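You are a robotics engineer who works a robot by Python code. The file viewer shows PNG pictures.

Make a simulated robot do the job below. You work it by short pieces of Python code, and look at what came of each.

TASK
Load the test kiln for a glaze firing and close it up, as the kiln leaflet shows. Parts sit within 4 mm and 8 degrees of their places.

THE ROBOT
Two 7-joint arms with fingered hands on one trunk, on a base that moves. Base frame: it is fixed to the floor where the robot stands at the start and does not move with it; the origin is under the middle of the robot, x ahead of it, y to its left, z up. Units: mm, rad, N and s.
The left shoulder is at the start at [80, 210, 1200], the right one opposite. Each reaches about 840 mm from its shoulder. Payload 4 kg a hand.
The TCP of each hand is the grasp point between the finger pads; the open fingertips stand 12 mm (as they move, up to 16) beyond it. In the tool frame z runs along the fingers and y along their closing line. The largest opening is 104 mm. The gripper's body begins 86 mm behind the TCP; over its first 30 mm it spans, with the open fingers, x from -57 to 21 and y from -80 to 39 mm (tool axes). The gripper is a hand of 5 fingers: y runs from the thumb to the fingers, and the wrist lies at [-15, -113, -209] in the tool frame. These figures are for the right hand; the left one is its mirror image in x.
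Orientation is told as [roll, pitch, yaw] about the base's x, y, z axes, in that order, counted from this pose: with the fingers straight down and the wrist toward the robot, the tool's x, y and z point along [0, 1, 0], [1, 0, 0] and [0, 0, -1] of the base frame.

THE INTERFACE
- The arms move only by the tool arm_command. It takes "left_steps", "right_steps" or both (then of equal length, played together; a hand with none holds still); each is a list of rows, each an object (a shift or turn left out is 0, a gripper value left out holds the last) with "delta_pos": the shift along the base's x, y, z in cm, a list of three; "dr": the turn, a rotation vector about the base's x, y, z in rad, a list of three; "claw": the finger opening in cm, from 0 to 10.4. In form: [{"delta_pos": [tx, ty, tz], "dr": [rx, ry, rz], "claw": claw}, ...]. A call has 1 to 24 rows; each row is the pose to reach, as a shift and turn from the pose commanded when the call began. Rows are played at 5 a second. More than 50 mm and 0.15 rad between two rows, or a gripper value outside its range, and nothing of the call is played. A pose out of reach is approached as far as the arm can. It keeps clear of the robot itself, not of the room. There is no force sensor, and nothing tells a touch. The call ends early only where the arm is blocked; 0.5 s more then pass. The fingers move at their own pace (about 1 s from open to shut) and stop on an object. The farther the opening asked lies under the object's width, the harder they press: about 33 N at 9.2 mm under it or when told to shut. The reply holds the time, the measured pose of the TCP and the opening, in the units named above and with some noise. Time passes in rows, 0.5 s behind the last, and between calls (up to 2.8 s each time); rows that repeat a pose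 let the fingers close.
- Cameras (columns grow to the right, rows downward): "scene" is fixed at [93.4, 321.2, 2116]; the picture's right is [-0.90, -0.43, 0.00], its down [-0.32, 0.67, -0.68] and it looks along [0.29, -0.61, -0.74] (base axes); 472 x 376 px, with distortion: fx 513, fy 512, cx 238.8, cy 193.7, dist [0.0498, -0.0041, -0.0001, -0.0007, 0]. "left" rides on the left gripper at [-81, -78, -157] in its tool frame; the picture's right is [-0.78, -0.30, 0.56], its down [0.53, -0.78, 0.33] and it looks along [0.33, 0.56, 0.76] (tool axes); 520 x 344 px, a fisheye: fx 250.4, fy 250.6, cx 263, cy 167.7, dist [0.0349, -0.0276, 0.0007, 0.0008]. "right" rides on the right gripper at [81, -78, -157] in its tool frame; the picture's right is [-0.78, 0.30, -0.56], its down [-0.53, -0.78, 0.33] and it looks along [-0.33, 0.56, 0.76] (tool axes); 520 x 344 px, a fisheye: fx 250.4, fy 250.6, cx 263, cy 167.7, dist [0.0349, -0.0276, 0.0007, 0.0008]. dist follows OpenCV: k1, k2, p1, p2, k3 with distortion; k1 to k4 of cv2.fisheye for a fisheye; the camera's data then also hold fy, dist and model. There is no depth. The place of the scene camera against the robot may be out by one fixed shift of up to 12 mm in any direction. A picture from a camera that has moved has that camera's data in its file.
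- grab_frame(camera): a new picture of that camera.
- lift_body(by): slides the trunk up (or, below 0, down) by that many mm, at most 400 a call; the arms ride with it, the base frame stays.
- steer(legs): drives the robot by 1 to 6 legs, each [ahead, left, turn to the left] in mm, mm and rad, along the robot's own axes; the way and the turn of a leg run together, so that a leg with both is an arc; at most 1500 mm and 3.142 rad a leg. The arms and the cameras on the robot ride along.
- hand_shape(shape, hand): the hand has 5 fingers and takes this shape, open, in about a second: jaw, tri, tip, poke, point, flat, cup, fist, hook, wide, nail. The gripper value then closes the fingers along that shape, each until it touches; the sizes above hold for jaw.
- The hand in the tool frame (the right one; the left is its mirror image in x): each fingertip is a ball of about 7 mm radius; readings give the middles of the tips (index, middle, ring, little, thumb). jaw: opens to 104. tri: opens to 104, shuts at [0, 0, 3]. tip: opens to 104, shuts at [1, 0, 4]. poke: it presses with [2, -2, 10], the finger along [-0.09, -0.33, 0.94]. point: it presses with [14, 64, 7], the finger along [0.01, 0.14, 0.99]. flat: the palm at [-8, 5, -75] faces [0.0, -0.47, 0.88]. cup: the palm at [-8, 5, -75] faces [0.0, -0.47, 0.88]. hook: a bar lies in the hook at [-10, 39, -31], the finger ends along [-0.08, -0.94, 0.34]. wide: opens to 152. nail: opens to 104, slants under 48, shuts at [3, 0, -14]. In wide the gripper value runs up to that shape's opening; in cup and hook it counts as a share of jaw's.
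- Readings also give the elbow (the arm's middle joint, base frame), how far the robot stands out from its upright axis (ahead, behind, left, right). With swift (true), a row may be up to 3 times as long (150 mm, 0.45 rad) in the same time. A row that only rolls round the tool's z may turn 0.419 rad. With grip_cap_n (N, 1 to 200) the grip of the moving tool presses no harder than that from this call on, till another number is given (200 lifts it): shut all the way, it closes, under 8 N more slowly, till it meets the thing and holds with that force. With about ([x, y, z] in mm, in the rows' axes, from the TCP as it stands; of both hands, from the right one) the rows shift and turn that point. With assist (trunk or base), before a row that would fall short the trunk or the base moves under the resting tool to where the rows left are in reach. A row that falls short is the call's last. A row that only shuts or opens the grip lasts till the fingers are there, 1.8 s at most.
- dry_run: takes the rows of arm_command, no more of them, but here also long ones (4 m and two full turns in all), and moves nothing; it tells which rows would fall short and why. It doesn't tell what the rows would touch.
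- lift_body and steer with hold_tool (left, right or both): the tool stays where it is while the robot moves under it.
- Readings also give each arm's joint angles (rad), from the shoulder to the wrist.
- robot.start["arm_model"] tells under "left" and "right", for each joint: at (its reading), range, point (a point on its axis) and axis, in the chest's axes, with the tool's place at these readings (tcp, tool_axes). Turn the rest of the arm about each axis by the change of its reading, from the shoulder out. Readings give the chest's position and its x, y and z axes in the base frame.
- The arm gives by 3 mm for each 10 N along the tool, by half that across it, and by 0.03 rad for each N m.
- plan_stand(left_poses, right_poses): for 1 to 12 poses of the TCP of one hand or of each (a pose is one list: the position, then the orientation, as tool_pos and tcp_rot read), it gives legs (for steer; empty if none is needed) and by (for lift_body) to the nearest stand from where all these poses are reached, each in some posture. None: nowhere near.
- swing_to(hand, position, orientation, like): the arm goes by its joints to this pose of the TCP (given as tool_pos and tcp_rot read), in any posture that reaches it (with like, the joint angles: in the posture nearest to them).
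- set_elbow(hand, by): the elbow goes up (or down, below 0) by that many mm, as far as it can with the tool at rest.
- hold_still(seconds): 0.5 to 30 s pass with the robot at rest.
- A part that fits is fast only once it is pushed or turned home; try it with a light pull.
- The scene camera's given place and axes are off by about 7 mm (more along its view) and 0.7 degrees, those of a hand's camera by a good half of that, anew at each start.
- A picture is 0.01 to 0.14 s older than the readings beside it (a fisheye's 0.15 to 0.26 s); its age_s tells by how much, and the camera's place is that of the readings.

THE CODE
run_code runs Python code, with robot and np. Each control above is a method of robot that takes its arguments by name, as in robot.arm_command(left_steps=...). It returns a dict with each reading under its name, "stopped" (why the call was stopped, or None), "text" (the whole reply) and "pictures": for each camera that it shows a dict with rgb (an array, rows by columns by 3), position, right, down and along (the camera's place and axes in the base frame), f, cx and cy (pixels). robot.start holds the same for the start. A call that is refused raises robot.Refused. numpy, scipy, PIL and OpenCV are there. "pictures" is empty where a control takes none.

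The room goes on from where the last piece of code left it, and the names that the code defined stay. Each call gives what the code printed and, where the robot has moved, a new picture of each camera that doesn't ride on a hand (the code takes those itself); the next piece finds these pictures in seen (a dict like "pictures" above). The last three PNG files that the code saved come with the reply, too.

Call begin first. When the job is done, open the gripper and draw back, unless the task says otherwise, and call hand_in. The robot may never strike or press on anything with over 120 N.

Request:
begin()

```text
The code runs in /workdir/runs/start0.
t: 0.0
left_tool_pos: [563.8, -9.9, 1216.3]
left_tcp_rot: [0.001, 0.001, -0.001]
left_finger_gap: 103.7
left_shape: jaw
left_fingertips: [[-5.7, 57.7, 3.1], [10.9, 58.3, 3.5], [27.6, 59.9, 0.5], [43.4, 57.9, -18.6], [-0.3, -58.8, 1.5]]
left_joint angles: [-0.579, 1.487, 0.122, 1.169, -0.482, -2.014, 0.18]
left_elbow: [328.7, 46.9, 1153.9]
right_tool_pos: [296.4, -449.8, 1190.8]
right_tcp_rot: [0.003, 0.001, -0.002]
right_finger_gap: 103.4
right_shape: jaw
right_fingertips: [[6.4, 57.6, 2.6], [-10.8, 59.2, 4.2], [-28.9, 59.6, -0.4], [-43.3, 57.1, -19.1], [-0.5, -58.9, 2.6]]
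right_joint angles: [1.669, 1.419, -0.487, 1.813, 1.616, -2.012, 0.068]
right_elbow: [44.9, -501.1, 1137.4]
trunk travel left (down, up): [-575.0, 265.0]
robot x, y, heading: [0.1, -1.1, -0.002]
stands out: [641.0, 270.0, 297.0, 557.0]
chest position: [2.6, -2.7, 1199.5]
chest axes: [[1.0, 0.0, -0.0021], [0.0, 1.0, 0.0019], [0.0021, -0.0019, 1.0]]
at 0 s; pictures: scene
```

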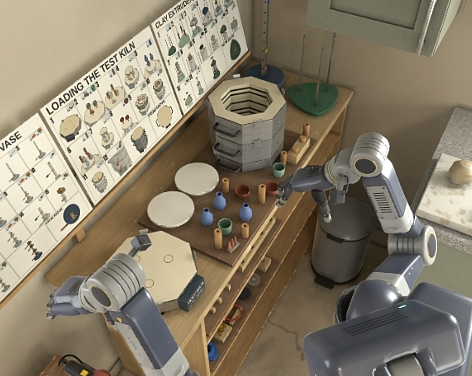

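```python
from PIL import Image
import cv2, json
print(robot.start.keys())
print(robot.start['arm_model'])
for k,v in robot.start['pictures'].items():
    print(k,{a:b for a,b in v.items() if a!='rgb'})
def save(img,name,scale=2):
    im=Image.fromarray(img); im=im.resize((int(im.width*scale),int(im.height*scale)),Image.LANCZOS); im.save(name)
save(robot.start['pictures']['scene']['rgb'],'s.png',3)
for c in ['left','right']:
    r=robot.grab_frame(camera=c)
    print(r.keys())
    p=r['pictures'][c]
    print({a:b for a,b in p.items() if a!='rgb'})
    save(p['rgb'],c+'.png',2)
```

```text
dict_keys(['stopped', 'text', 't', 'left_tool_pos', 'left_tcp_rot', 'left_finger_gap', 'left_shape', 'left_fingertips', 'left_joint angles', 'left_elbow', 'right_tool_pos', 'right_tcp_rot', 'right_finger_gap', 'right_shape', 'right_fingertips', 'right_joint angles', 'right_elbow', 'trunk travel left (down, up)', 'robot x, y, heading', 'stands out', 'chest position', 'chest axes', 'pictures', 'arm_model'])
{'left': {'at': [-0.57875, 1.48754, 0.12165, 1.1685, -0.48101, -2.01446, 0.17994], 'range': [[-1.8675, 1.8675], [-1.15192, 2.16421], [-2.56563, 2.56563], [0.03491, 2.56563], [-2.86234, 2.86234], [-2.00713, 2.00713], [-3.00197, 3.00197]], 'point': [[77.3, 212.4, 69.9], [77.5, 212.2, -0.1], [152.6, 163.2, -7.4], [325.1, 47.5, -44.1], [354.0, 42.6, 49.5], [445.7, 10.0, 228.8], [487.9, 9.9, 173.0]], 'axis': [[-0.0021, 0.0019, 1.0], [-0.547, -0.8371, 0.0004], [-0.8344, 0.5452, 0.0805], [-0.5347, -0.8363, 0.1213], [-0.4494, 0.1599, -0.8789], [-0.143, -0.984, -0.1059], [-0.6035, 0.0019, 0.7974]], 'slides': [False, False, False, False, False, False, False], 'tcp': [559.6, -5.5, 19.9], 'tool_axes': [[0.0002, 1.0, -0.0022], [1.0, -0.0002, 0.0021], [0.0021, -0.0022, -1.0]]}, 'right': {'at': [1.66923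, 1.41895, -0.48695, 1.81305, 1.61583, -2.01219, 0.06789], 'range': [[-1.8675, 1.8675], [-1.15192, 2.16421], [-2.56563, 2.56563], [0.03491, 2.56563], [-2.86234, 2.86234], [-2.00713, 2.00713], [-3.00197, 3.00197]], 'point': [[77.3, -207.6, 70.6], [77.5, -207.8, 0.6], [68.8, -296.3, -12.8], [39.4, -499.4, -61.8], [83.4, -473.3, 21.9], [177.4, -460.3, 202.5], [219.7, -460.5, 146.7]], 'axis': [[0.0021, -0.0019, -1.0], [-0.9952, 0.0982, -0.0023], [-0.0968, -0.984, -0.1497], [-0.8874, 0.0172, 0.4607], [0.4608, 0.0637, 0.8852], [0.0541, -0.9976, 0.0437], [0.6041, -0.0022, -0.7969]], 'slides': [False, False, False, False, False, False, False], 'tcp': [291.5, -445.9, -6.4], 'tool_axes': [[0.0, 1.0, -0.0027], [1.0, 0.0, 0.0029], [0.0029, -0.0027, -1.0]]}}
scene {'position': array([  93.4,  321.2, 2116. ]), 'right': array([-0.9017, -0.4324,  0.    ]), 'down': array([-0.3188,  0.665 , -0.6754]), 'along': array([ 0.292 , -0.609 , -0.7375]), 'f': 513.0, 'cx': 238.8, 'cy': 193.7, 'fy': 512.0, 'dist': array([ 0.0498, -0.0041, -0.0001, -0.0007,  0.    ]), 'model': 'radial', 'age_s': 0.065}
right {'position': array([ 219.7, -369. , 1348. ]), 'right': array([ 0.2978, -0.7762,  0.5557]), 'down': array([-0.776 , -0.5359, -0.3327]), 'along': array([ 0.556 , -0.3321, -0.7619]), 'f': 250.4, 'cx': 263.0, 'cy': 167.7, 'fy': 250.6, 'dist': array([ 0.0349, -0.0276,  0.0007,  0.0008]), 'model': 'fisheye', 'age_s': 0.201}
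left {'position': array([ 486.8,  -91.5, 1374. ]), 'right': array([-0.2984, -0.7751, -0.557 ]), 'down': array([-0.7768,  0.5363, -0.3302]), 'along': array([ 0.5546,  0.3341, -0.7621]), 'f': 250.4, 'cx': 263.0, 'cy': 167.7, 'fy': 250.6, 'dist': array([ 0.0349, -0.0276,  0.0007,  0.0008]), 'model': 'fisheye', 'age_s': 0.208}
dict_keys(['stopped', 'text', 'taken', 'pictures'])
{'position': array([ 486.8,  -91.5, 1374. ]), 'right': array([-0.2984, -0.7751, -0.557 ]), 'down': array([-0.7768,  0.5363, -0.3302]), 'along': array([ 0.5546,  0.3341, -0.7621]), 'f': 250.4, 'cx': 263.0, 'cy': 167.7, 'fy': 250.6, 'dist': array([ 0.0349, -0.0276,  0.0007,  0.0008]), 'model': 'fisheye', 'age_s': 0.208}
dict_keys(['stopped', 'text', 'taken', 'pictures'])
{'position': array([ 219.7, -369. , 1348. ]), 'right': array([ 0.2978, -0.7762,  0.5557]), 'down': array([-0.776 , -0.5359, -0.3327]), 'along': array([ 0.556 , -0.3321, -0.7619]), 'f': 250.4, 'cx': 263.0, 'cy': 167.7, 'fy': 250.6, 'dist': array([ 0.0349, -0.0276,  0.0007,  0.0008]), 'model': 'fisheye', 'age_s': 0.201}
at 0 s; pictures: s.png, left.png, right.png
```

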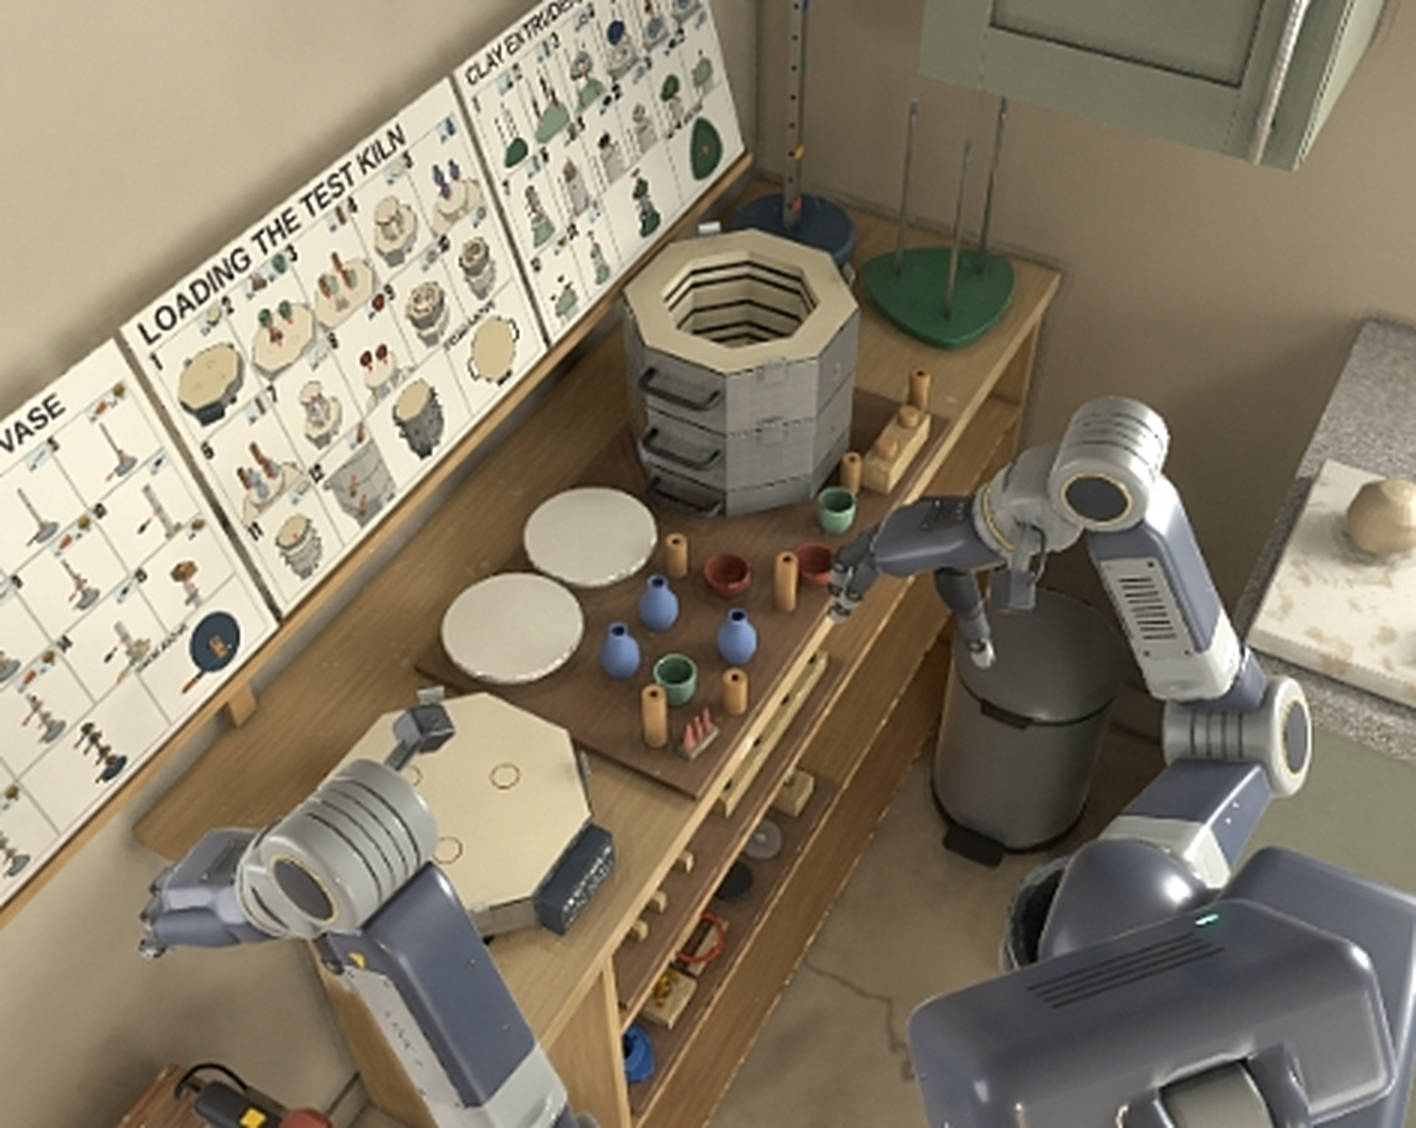

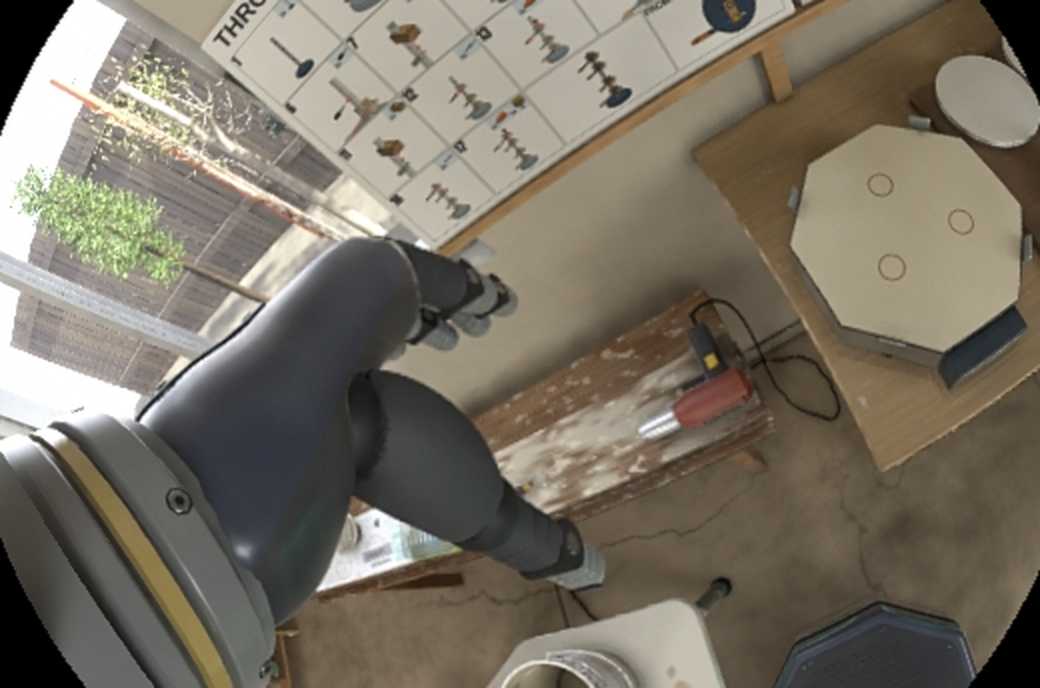

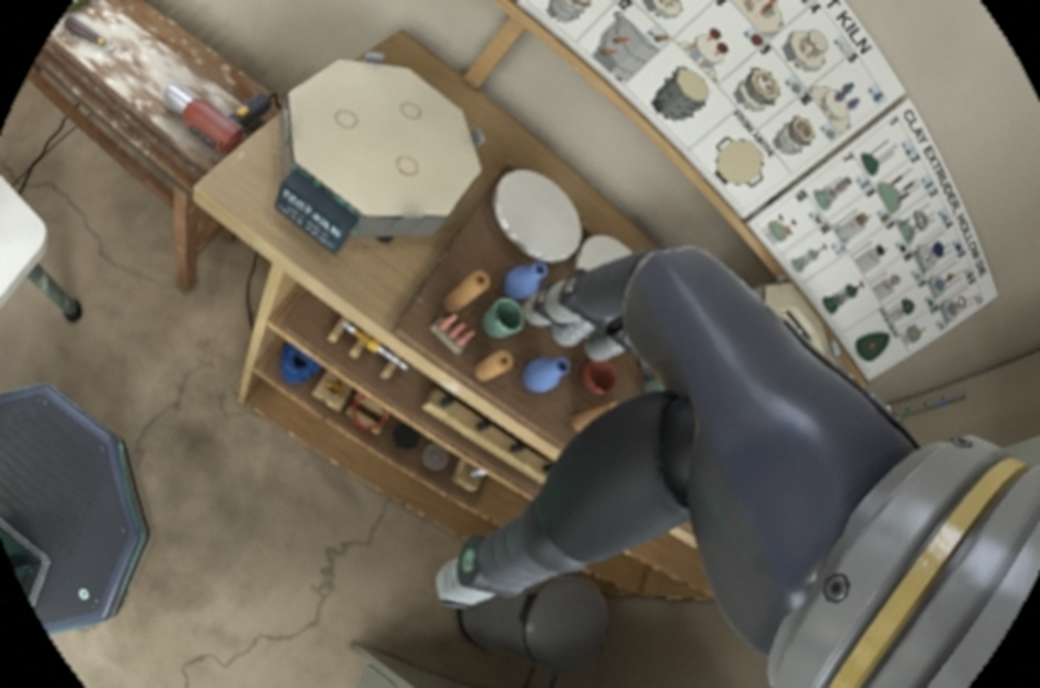

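```python
from scipy.spatial.transform import Rotation as Rot
from scipy.optimize import least_squares
np.set_printoptions(precision=2,suppress=True,linewidth=150)
def camR(p): return np.array([p['right'],p['down'],p['along']],float)  # rows
def ray(p,uv):
    uv=np.array(uv,float).reshape(-1,1,2)
    K=np.array([[p['f'],0,p['cx']],[0,p['fy'],p['cy']],[0,0,1]],float)
    if p['model']=='fisheye':
        x=(uv[:,0,0]-p['cx'])/p['f']; y=(uv[:,0,1]-p['cy'])/p['fy']
        rd=np.hypot(x,y); th=rd.copy(); k=p['dist']
        for i in range(20):
            t2=th*th
            f=th*(1+k[0]*t2+k[1]*t2**2+k[2]*t2**3+k[3]*t2**4)-rd
            df=1+3*k[0]*t2+5*k[1]*t2**2+7*k[2]*t2**3+9*k[3]*t2**4
            th=th-f/df
        s=np.sin(th)/np.maximum(rd,1e-9)
        d=np.stack([x*s,y*s,np.cos(th)],1)
    else:
        n=cv2.undistortPoints(uv,K,np.array(p['dist'],float)).reshape(-1,2)
        d=np.c_[n,np.ones(len(n))]; d/=np.linalg.norm(d,axis=1)[:,None]
    d=d@camR(p)
    return d[0] if len(d)==1 else d
def proj(p,X):
    X=np.array(X,float); one=X.ndim==1; X=X.reshape(-1,3)
    c=(X-p['position'])@camR(p).T
    if p['model']=='fisheye':
        r=np.hypot(c[:,0],c[:,1]); th=np.arctan2(r,c[:,2]); k=p['dist']; t2=th*th
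        td=th*(1+k[0]*t2+k[1]*t2**2+k[2]*t2**3+k[3]*t2**4)
        s=td/np.maximum(r,1e-9)
        uv=np.stack([p['cx']+p['f']*c[:,0]*s,p['cy']+p['fy']*c[:,1]*s],1)
    else:
        x=c[:,0]/c[:,2]; y=c[:,1]/c[:,2]; k=p['dist']; r2=x*x+y*y
        g=1+k[0]*r2+k[1]*r2**2+k[4]*r2**3
        xd=x*g+2*k[2]*x*y+k[3]*(r2+2*x*x); yd=y*g+k[2]*(r2+2*y*y)+2*k[3]*x*y
        uv=np.stack([p['cx']+p['f']*xd,p['cy']+p['fy']*yd],1)
    return uv[0] if one else uv
def onz(p,uv,z):
    d=ray(p,uv); 
    t=(z-p['position'][2])/d[...,2]
    return p['position']+d*(t[...,None] if np.ndim(t) else t)
def tri(obs):
    A=np.zeros((3,3)); b=np.zeros(3)
    for p,uv in obs:
        d=ray(p,uv); M=np.eye(3)-np.outer(d,d); A+=M; b+=M@p['position']
    X=np.linalg.solve(A,b)
    return X,[round(float(np.linalg.norm(proj(p,X)-np.array(uv))),1) for p,uv in obs]
def px(u,v,s=2): return ((u+.5)/s-.5,(v+.5)/s-.5)
def grab(c): return robot.grab_frame(camera=c)['pictures'][c]
S0=robot.start['pictures']['scene']; L0=robot.start['pictures']['left']; R0=robot.start['pictures']['right']
print('ring',tri([(S0,px(505,776,3)),(L0,px(961,222)),(R0,px(407,165))]))
print('ring',tri([(S0,px(447,850,3)),(L0,px(892,267)),(R0,px(346,119))]))
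print('ring',tri([(L0,px(880,185)),(R0,px(411,111))]))
print('bench corner front left',tri([(L0,px(884,470)),(R0,px(196,188))]))
print('bench corner back left',tri([(S0,px(135,830,3)),(L0,px(694,151)),(R0,px(402,33))]))
print('board corner',tri([(S0,px(695,795,3)),(R0,px(399,329))]))
print('leaflet BR',tri([(S0,px(545,343,3)),(R0,px(746,217))]))
print('leaflet TR',tri([(S0,px(447,78,3)),(R0,px(904,94))]))
print('leaflet BL',tri([(S0,px(280,615,3)),(L0,px(800,8))]))
print('green cup',tri([(S0,px(675,668,3)),(R0,px(508,316))]))
print('vase top',tri([(S0,px(737,615,3)),(R0,px(564,367))]))
```

```text
ring (array([ 631.51, -342.85,  932.52]), [2.0, 1.5, 3.1])
ring (array([ 637.2 , -253.13,  931.8 ]), [1.6, 2.3, 3.3])
ring (array([ 713.18, -301.52,  928.98]), [2.5, 2.0])
bench corner front left (array([ 497.33, -154.1 ,  848.67]), [2.5, 2.0])
bench corner back left (array([ 950.78, -184.49,  858.58]), [1.2, 2.6, 2.7])
board corner (array([ 477.32, -434.6 ,  881.35]), [1.4, 1.9])
leaflet BR (array([ 814.12, -750.73, 1080.63]), [3.3, 3.6])
leaflet TR (array([ 893.49, -756.29, 1366.29]), [2.3, 2.2])
leaflet BL (array([ 862.07, -348.51, 1047.07]), [0.7, 0.9])
green cup (array([ 546.93, -531.96,  922.5 ]), [2.9, 3.9])
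vase top (array([ 516.65, -608.63,  941.19]), [2.3, 3.1])
at 0 s; pictures: none, as the robot has not moved
```

```python
print('bin base',onz(S0,px(975,845,3),0),onz(S0,px(1060,840,3),0), onz(S0,px(935,790,3),0))
print('bin top',tri([(S0,px(1040,655,3)),(R0,px(565,622))]))
for z in (850,900): print('counter',z,onz(S0,px(1372,320,3),z),onz(S0,px(1222,640,3),z),onz(S0,px(1250,690,3),z),onz(S0,px(1416,760,3),z))
print('bench far',onz(S0,px(1062,272,3),855),onz(S0,px(760,180,3),855))
for z in (1350,1450,1550): print('cab',z,onz(S0,px(920,75,3),z),onz(S0,px(1297,168,3),z))
def topview(p,z,x0,x1,y0,y1,res):
    xs=np.arange(x1,x0,-res); ys=np.arange(y1,y0,-res)
    X,Y=np.meshgrid(xs,ys,indexing='ij')
    P=np.stack([X,Y,np.full(X.shape,z)],-1).reshape(-1,3)
    uv=proj(p,P).reshape(X.shape+(2,)).astype(np.float32)
    return cv2.remap(p['rgb'],uv[...,0],uv[...,1],cv2.INTER_CUBIC)
Image.fromarray(topview(S0,860,-400,1100,-1600,200,1.5)).save('a.png')
Image.fromarray(topview(S0,0,-700,1100,-1800,600,2)).save('b.png')
```

```text
bin base [  309.25 -1087.32     0.  ] [  189.37 -1155.8      0.  ] [  403.91 -1160.13     0.  ]
bin top (array([ 261.03, -839.58,  769.19]), [4.5, 5.2])
counter 850 [   24.03 -1514.03   850.  ] [  69.76 -882.27  850.  ] [  27.79 -826.53  850.  ] [-139.63 -808.36  850.  ]
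counter 900 [   26.77 -1441.55   900.  ] [  70.69 -834.74  900.  ] [  30.38 -781.2   900.  ] [-130.42 -763.75  900.  ]
bench far [  418.17 -1437.34   855.  ] [  880.27 -1463.56   855.  ]
cab 1350 [ 507.01 -991.19 1350.  ] [ 149.34 -981.83 1350.  ]
cab 1450 [ 453.01 -819.86 1450.  ] [ 142.04 -811.72 1450.  ]
cab 1550 [ 399.01 -648.53 1550.  ] [ 134.73 -641.61 1550.  ]
at 0 s; pictures: a.png, b.png
```

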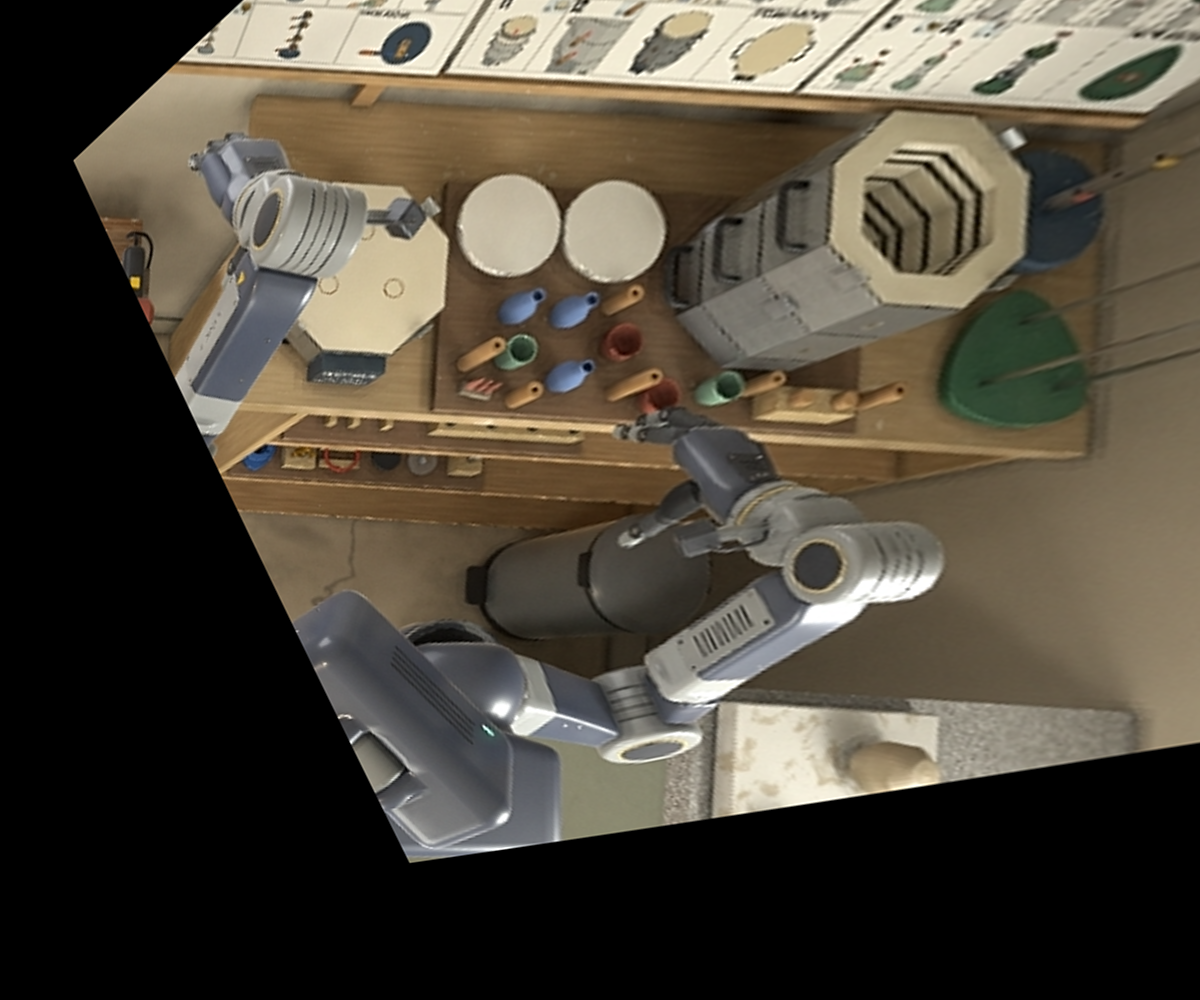

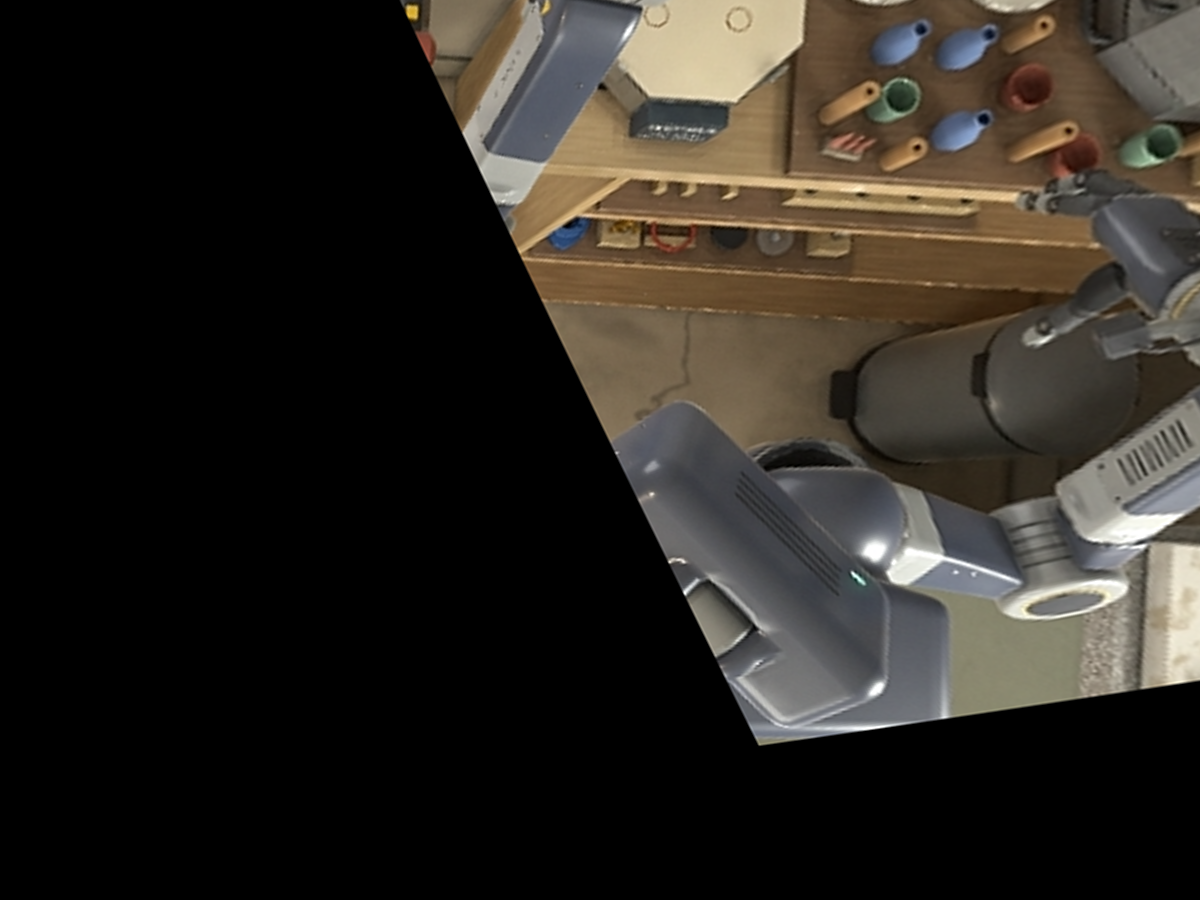

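```python
R00=np.array([[0,1,0],[1,0,0],[0,0,-1.]]).T
def rpy2R(r): return Rot.from_euler('xyz',r).as_matrix()@R00
def R2rpy(R): return Rot.from_matrix(R@R00.T).as_euler('xyz')
def rv(v): return Rot.from_rotvec(v).as_matrix()
def Rz(d): return rv([0,0,np.radians(d)])
def Ry(d): return rv([0,np.radians(d),0])
def Rx(d): return rv([np.radians(d),0,0])
ST=dict(robot.start)
def upd(r):
    for k,v in r.items():
        if k!='pictures': ST[k]=v
    if r.get('stopped'): print('STOPPED:',r['stopped'])
    return r
def pose(h): return np.array(ST[h+'_tool_pos'],float),rpy2R(ST[h+'_tcp_rot'])
def show(h=None):
    for hh in ([h] if h else ['left','right']):
        print(hh,np.array(ST[hh+'_tool_pos']),np.degrees(ST[hh+'_tcp_rot']).round(1),'gap',ST[hh+'_finger_gap'],'q',np.array(ST[hh+'_joint angles']),'elb',np.array(ST[hh+'_elbow']))
    print('base',ST['robot x, y, heading'],'chest',ST['chest position'],'t',ST['t'])
AM=robot.start['arm_model']
def orth(R):
    u,s,vt=np.linalg.svd(R); return u@vt
def fk(h,q,chest=None,full=False):
    m=AM[h]; R=np.eye(3); t=np.zeros(3); pts=[]; axs=[]
    for i in range(7):
        a=np.array(m['axis'][i]); a=a/np.linalg.norm(a); p=np.array(m['point'][i])
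        pts.append(R@p+t); axs.append(R@a)
        Ri=rv(a*(q[i]-m['at'][i])); t=R@(p-Ri@p)+t; R=R@Ri
    P=R@np.array(m['tcp'])+t; Rt=R@orth(np.array(m['tool_axes']).T)
    if chest is None: chest=(np.array(ST['chest position']),orth(np.array(ST['chest axes']).T))
    cp,cR=chest
    if full: return cR@P+cp,cR@Rt,np.array(pts)@cR.T+cp,np.array(axs)@cR.T
    return cR@P+cp,cR@Rt
def ik(h,P,R,q0,chest=None,iters=80):
    q=np.array(q0,float); rg=np.array(AM[h]['range']); lo=rg[:,0]+.03; hi=rg[:,1]-.03
    for it in range(iters):
        p,r,pts,axs=fk(h,q,chest,True)
        e=np.r_[(P-p)/300,Rot.from_matrix(R@r.T).as_rotvec()]
        if np.linalg.norm(e)<5e-4: break
        J=np.vstack([np.cross(axs,p-pts).T/300,axs.T])
        act=np.ones(7)
        for k in range(3):
            Ja=J*act
            dq=Ja.T@np.linalg.solve(Ja@Ja.T+2e-3*np.eye(6),e)
            bad=((q<=lo+1e-6)&(dq<0))|((q>=hi-1e-6)&(dq>0))
            if not bad.any(): break
            act[bad]=0
        n=np.abs(dq).max()
        if n>.3: dq*=.3/n
        q=np.clip(q+dq,lo,hi)
    return q,np.linalg.norm(e[:3])*300,np.linalg.norm(e[3:])
def margin(h,q):
    rg=np.array(AM[h]['range']); return np.minimum(q-rg[:,0],rg[:,1]-q)
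for h in ('left','right'):
    p,r,pts,axs=fk(h,ST[h+'_joint angles'],full=True); print(p,R2rpy(r)); print(pts)
r=upd(robot.steer(legs=[[0,-300,0]])); print(r['text'])
```

```text
[ 562.32   -8.14 1218.08] [-0. -0.  0.]
[[  80.05  209.57 1269.64]
 [  80.1   209.5  1199.64]
 [ 155.17  160.5  1192.04]
 [ 327.54   44.83 1154.65]
 [ 356.66   39.77 1248.17]
 [ 448.77    6.86 1427.21]
 [ 490.87    6.9  1371.33]]
[ 294.18 -448.5  1191.67] [-0. -0.  0.]
[[  80.05 -210.43 1269.54]
 [  80.1  -210.5  1199.54]
 [  71.39 -298.98 1186.  ]
 [  41.93 -501.99 1136.68]
 [  86.11 -476.04 1220.34]
 [ 180.5  -463.37 1400.76]
 [ 222.69 -463.44 1344.88]]
t: 2.7
left_tool_pos: [564.0, -311.6, 1216.3]
left_tcp_rot: [0.003, 0.002, -0.001]
left_finger_gap: 103.7
left_shape: jaw
left_fingertips: [[-5.7, 57.7, 3.1], [10.9, 58.3, 3.5], [27.6, 59.9, 0.5], [43.4, 57.9, -18.6], [-0.3, -58.8, 1.5]]
left_joint angles: [-0.579, 1.487, 0.12, 1.166, -0.482, -2.014, 0.18]
left_elbow: [329.0, -254.6, 1157.2]
right_tool_pos: [297.9, -751.5, 1190.0]
right_tcp_rot: [0.004, 0.001, -0.002]
right_finger_gap: 103.4
right_shape: jaw
right_fingertips: [[6.4, 57.6, 2.6], [-10.8, 59.2, 4.2], [-28.9, 59.6, -0.4], [-43.3, 57.1, -19.1], [-0.5, -58.9, 2.6]]
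right_joint angles: [1.669, 1.419, -0.489, 1.81, 1.616, -2.012, 0.068]
right_elbow: [44.4, -800.6, 1137.4]
trunk travel left (down, up): [-575.0, 265.0]
robot x, y, heading: [-1.6, -303.4, -0.001]
stands out: [641.0, 270.0, 296.0, 558.0]
chest position: [1.7, -304.1, 1201.5]
chest axes: [[1.0, 0.0013, -0.002], [-0.0013, 1.0, 0.0028], [0.0021, -0.0028, 1.0]]
at 3 s; pictures: scene
```

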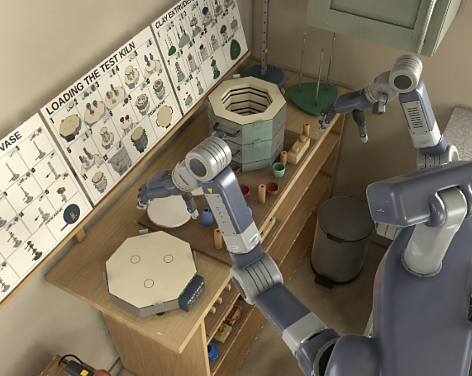

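```python
CMD={h:None for h in ('left','right')}
def cur(h):
    return CMD[h] if CMD[h] is not None else pose(h)
def mkrows(P0,R0_,wps,step,rstep):
    rows=[]; Pa,Ra=P0,R0_
    for P,R in wps:
        P=np.array(P,float); w=Rot.from_matrix(R@Ra.T).as_rotvec()
        n=max(1,int(np.ceil(max(np.linalg.norm(P-Pa)/step,np.linalg.norm(w)/rstep)-1e-9)))
        for i in range(1,n+1):
            rows.append((Pa+(P-Pa)*i/n,rv(w*i/n)@Ra))
        Pa,Ra=P,R
    return rows
def torows(P0,R0_,seq,claw=None):
    out=[]
    for P,R in seq:
        d={'delta_pos':[float(x) for x in (P-P0)/10],'dr':[float(x) for x in Rot.from_matrix(R@R0_.T).as_rotvec()]}
        if claw is not None: d['claw']=float(claw)/10
        out.append(d)
    return out
def path(h,wps,claw=None,step=35,rstep=0.12,dry=False,hold=0,**kw):
    P0,R0_=cur(h); seq=mkrows(P0,R0_,wps,step,rstep); seq+= [seq[-1]]*hold
    if dry:
        r=robot.dry_run(**{h+'_steps':torows(P0,R0_,[(np.array(p,float),r) for p,r in wps])}); print(r['text']); return r
    while seq:
        ch,seq=seq[:24],seq[24:]
        r=upd(robot.arm_command(**{h+'_steps':torows(P0,R0_,ch,claw)},**kw))
        P0,R0_=ch[-1]; CMD[h]=(P0,R0_)
        p,R=pose(h); e=np.linalg.norm(p-P0); er=np.linalg.norm(Rot.from_matrix(R@R0_.T).as_rotvec())
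        if r.get('stopped') or e>12 or er>.1:
            print('OFF',h,p-P0,er); print(r['text'][:400]); CMD[h]=None; raise RuntimeError('move short')
    return r
def move(h,P=None,R=None,**kw):
    P0,R0_=cur(h)
    return path(h,[(P0 if P is None else np.array(P,float),R0_ if R is None else R)],**kw)
def rel(h,d,**kw):
    return move(h,cur(h)[0]+np.array(d,float),**kw)
def rect(p,center,ex,ey,w,h,res):
    ex=np.array(ex,float); ey=np.array(ey,float)
    a=np.arange(-w/2,w/2,res); b=np.arange(-h/2,h/2,res)
    A,B=np.meshgrid(a,b)
    P=np.array(center)+A[...,None]*ex+B[...,None]*ey
    uv=proj(p,P.reshape(-1,3)).reshape(A.shape+(2,)).astype(np.float32)
    return cv2.remap(p['rgb'],uv[...,0],uv[...,1],cv2.INTER_LANCZOS4)
Rl=Rz(-15)@Ry(-42)@R00
path('left',[([720,-480,1230],Rl)],dry=True)
```

```text
every row is in reach
left fingertips at the last pose, as now bent (base frame): [[761.0, -494.0, 1268.0], [767.0, -478.0, 1268.0], [770.0, -461.0, 1272.0], [759.0, -443.0, 1284.0], [678.0, -466.0, 1190.0]]
at 3 s; pictures: scene
```

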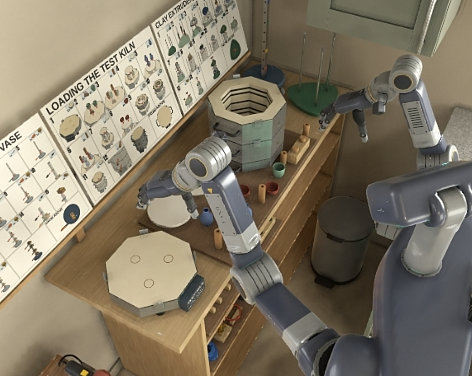

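```python
move('left',[720,-460,1230],Rl); show('left')
L1=grab('left'); save(L1['rgb'],'a.png',3)
```

```text
left [ 718.6 -455.4 1231. ] [ -0.2 -41.7 -15.1] gap 103.7 q [-0.6   1.35 -0.01  0.87 -0.42 -0.9   0.34] elb [ 318.5 -252.  1111.7]
base [-1.7, -303.4, -0.001] chest [2.2, -303.0, 1199.8] t 5.3
at 5 s; pictures: scene, a.png
```

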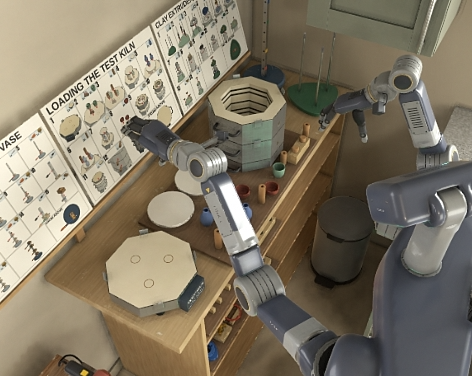

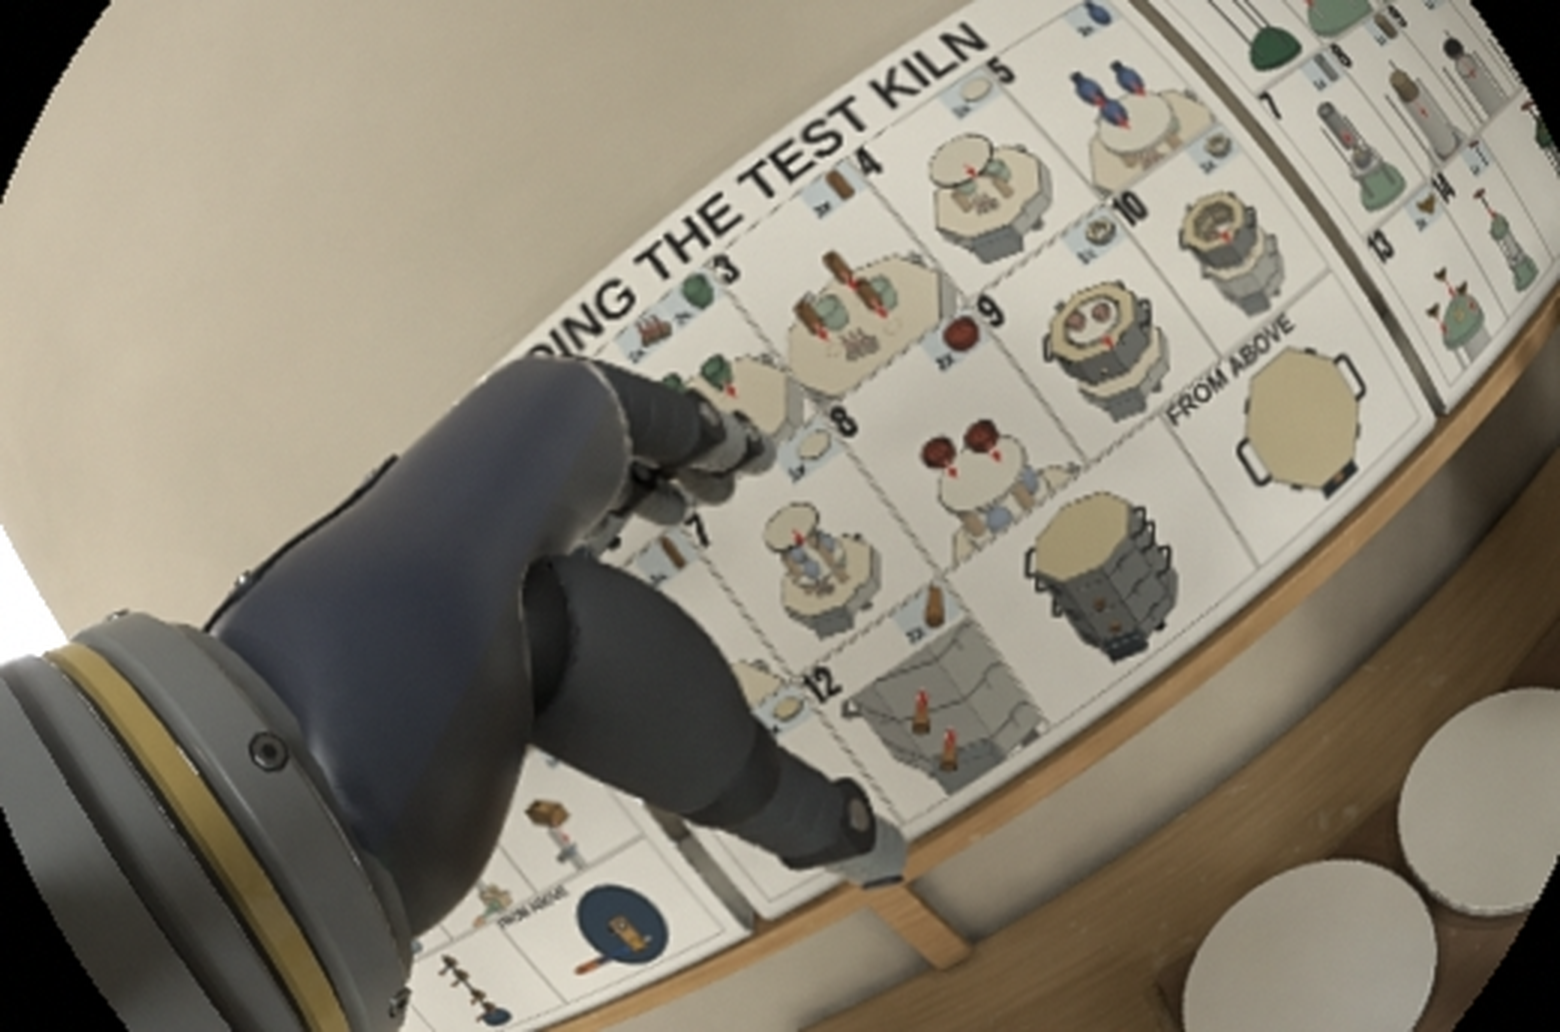

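```python
move('left',[735,-300,1250],Rz(-5)@Ry(-42)@R00); show('left')
L2=grab('left'); save(L2['rgb'],'a.png',3)
```

```text
left [ 736.  -296.6 1250.5] [  0.  -41.7  -5.2] gap 103.7 q [-0.41  1.27  0.06  1.15 -0.35 -1.07  0.18] elb [ 339.4 -202.5 1091. ]
base [-1.7, -303.4, -0.001] chest [2.3, -302.8, 1199.8] t 6.9
at 7 s; pictures: scene, a.png
```

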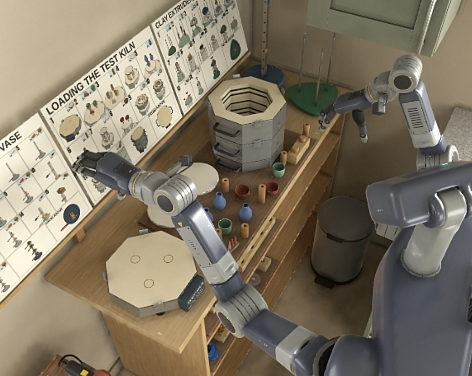

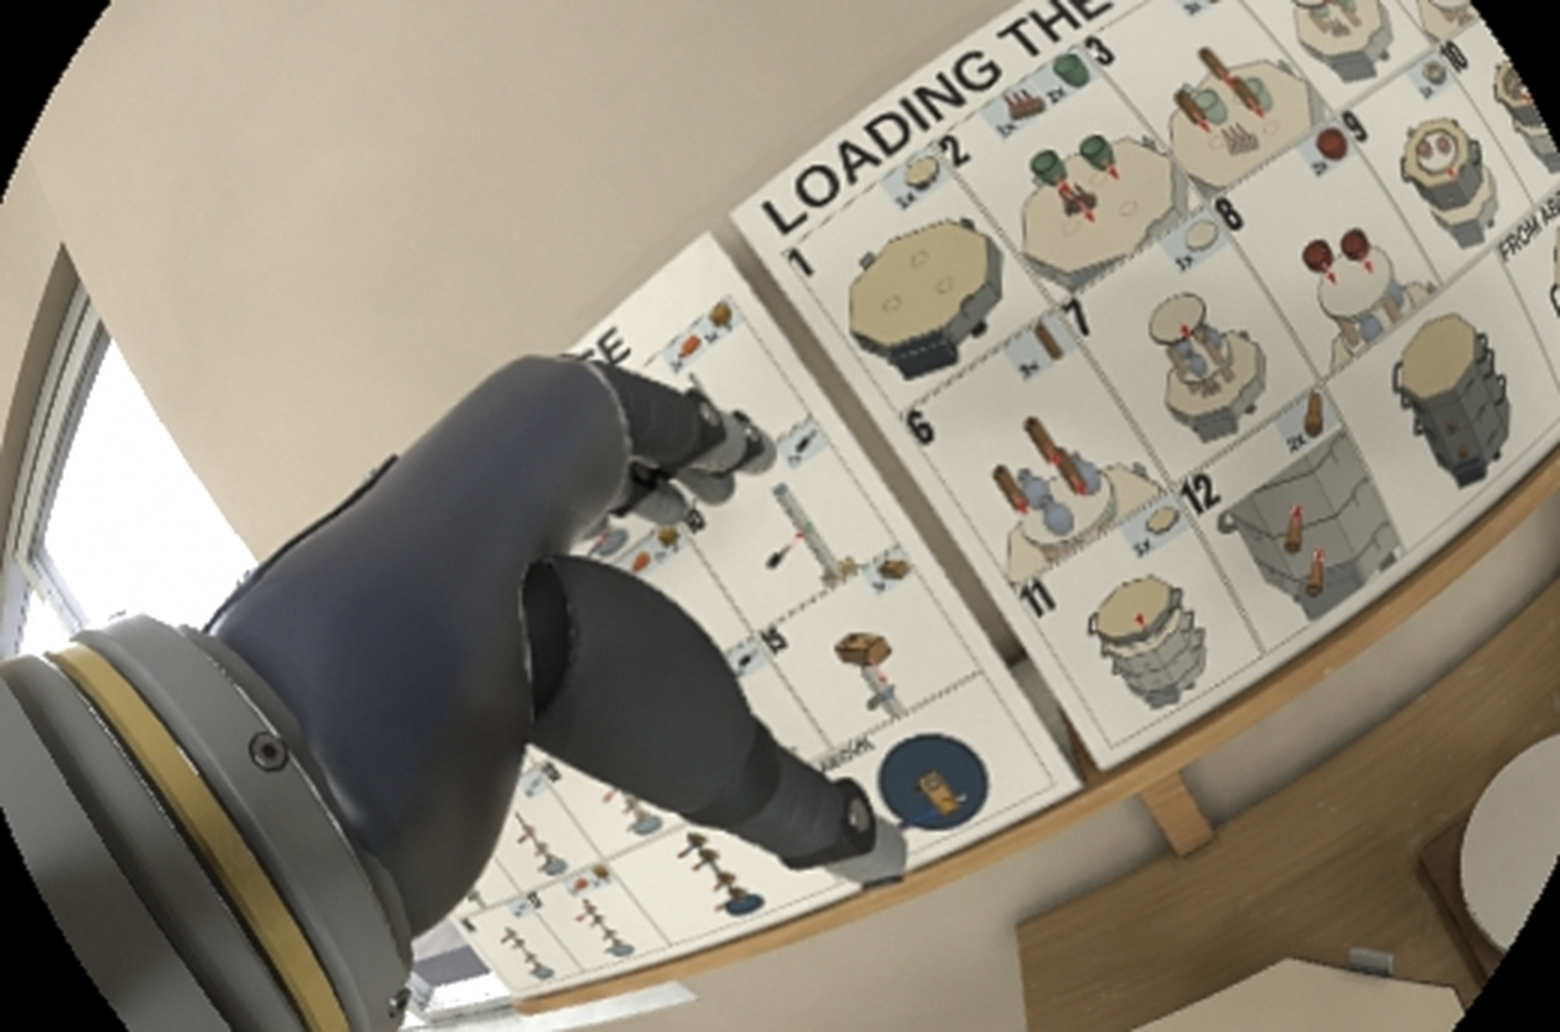

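```python
prs=[((727,270),(1101,52)),((845,421),(1229,214)),((989,311),(1356,128)),((822,683),(1200,494)),((697,530),(1078,318)),((762,917),(1099,769)),((698,290),(1072,70)),((960,333),(1332,144)),((1128,655),(1470,480))]
Xs=[]
for a,b in prs:
    X,e=tri([(L1,px(*a,3)),(L2,px(*b,3))]); print(X,e); Xs.append(X)
Xs=np.array(Xs); c=Xs.mean(0); n=np.linalg.svd(Xs-c)[2][2]; n*=-np.sign(n[0]); print(c,n,(Xs-c)@n)
LC,LN=c,n
LX=np.cross([0,0,1],LN); LX/=np.linalg.norm(LX); LY=np.cross(LX,LN); print(LX,LY)
def onplane(p,uv,c,n):
    d=ray(p,uv); return p['position']+d*((c-p['position'])@n)/(d@n)
TL=onplane(L2,px(730,214,3),LC,LN); BR=onplane(L1,px(1436,416,3),LC,LN); print(TL,BR,(BR-TL)@LX,(BR-TL)@LY)
LM=(TL+BR)/2
Image.fromarray(rect(L1,LM,LX,LY,440,320,0.28)).save('a.png')
Image.fromarray(rect(L2,LM,LX,LY,440,320,0.28)).save('b.png')
```

```text
[ 875.45 -507.04 1327.67] [0.0, 0.1]
[ 856.87 -506.39 1245.06] [0.0, 0.0]
[ 847.6  -582.77 1245.53] [0.6, 0.6]
[ 841.28 -428.94 1161.64] [0.2, 0.2]
[ 859.97 -426.69 1246.46] [0.2, 0.2]
[ 826.08 -330.88 1082.18] [0.2, 0.2]
[ 877.08 -491.53 1328.41] [0.2, 0.2]
[ 849.91 -567.4  1245.41] [0.5, 0.5]
[ 815.95 -544.14 1094.13] [0.3, 0.3]
[ 850.02 -487.31 1219.61] [-0.97  0.07  0.24] [-0.18 -1.87  1.97 -1.36  0.95  1.14 -0.52  0.75 -0.88]
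[-0.07 -1.    0.  ] [-0.24  0.02 -0.97]
[ 896.61 -338.26 1365.58] [ 797.93 -743.12 1082.11] 410.83070693916756 291.9234776245858
at 7 s; pictures: a.png, b.png
```

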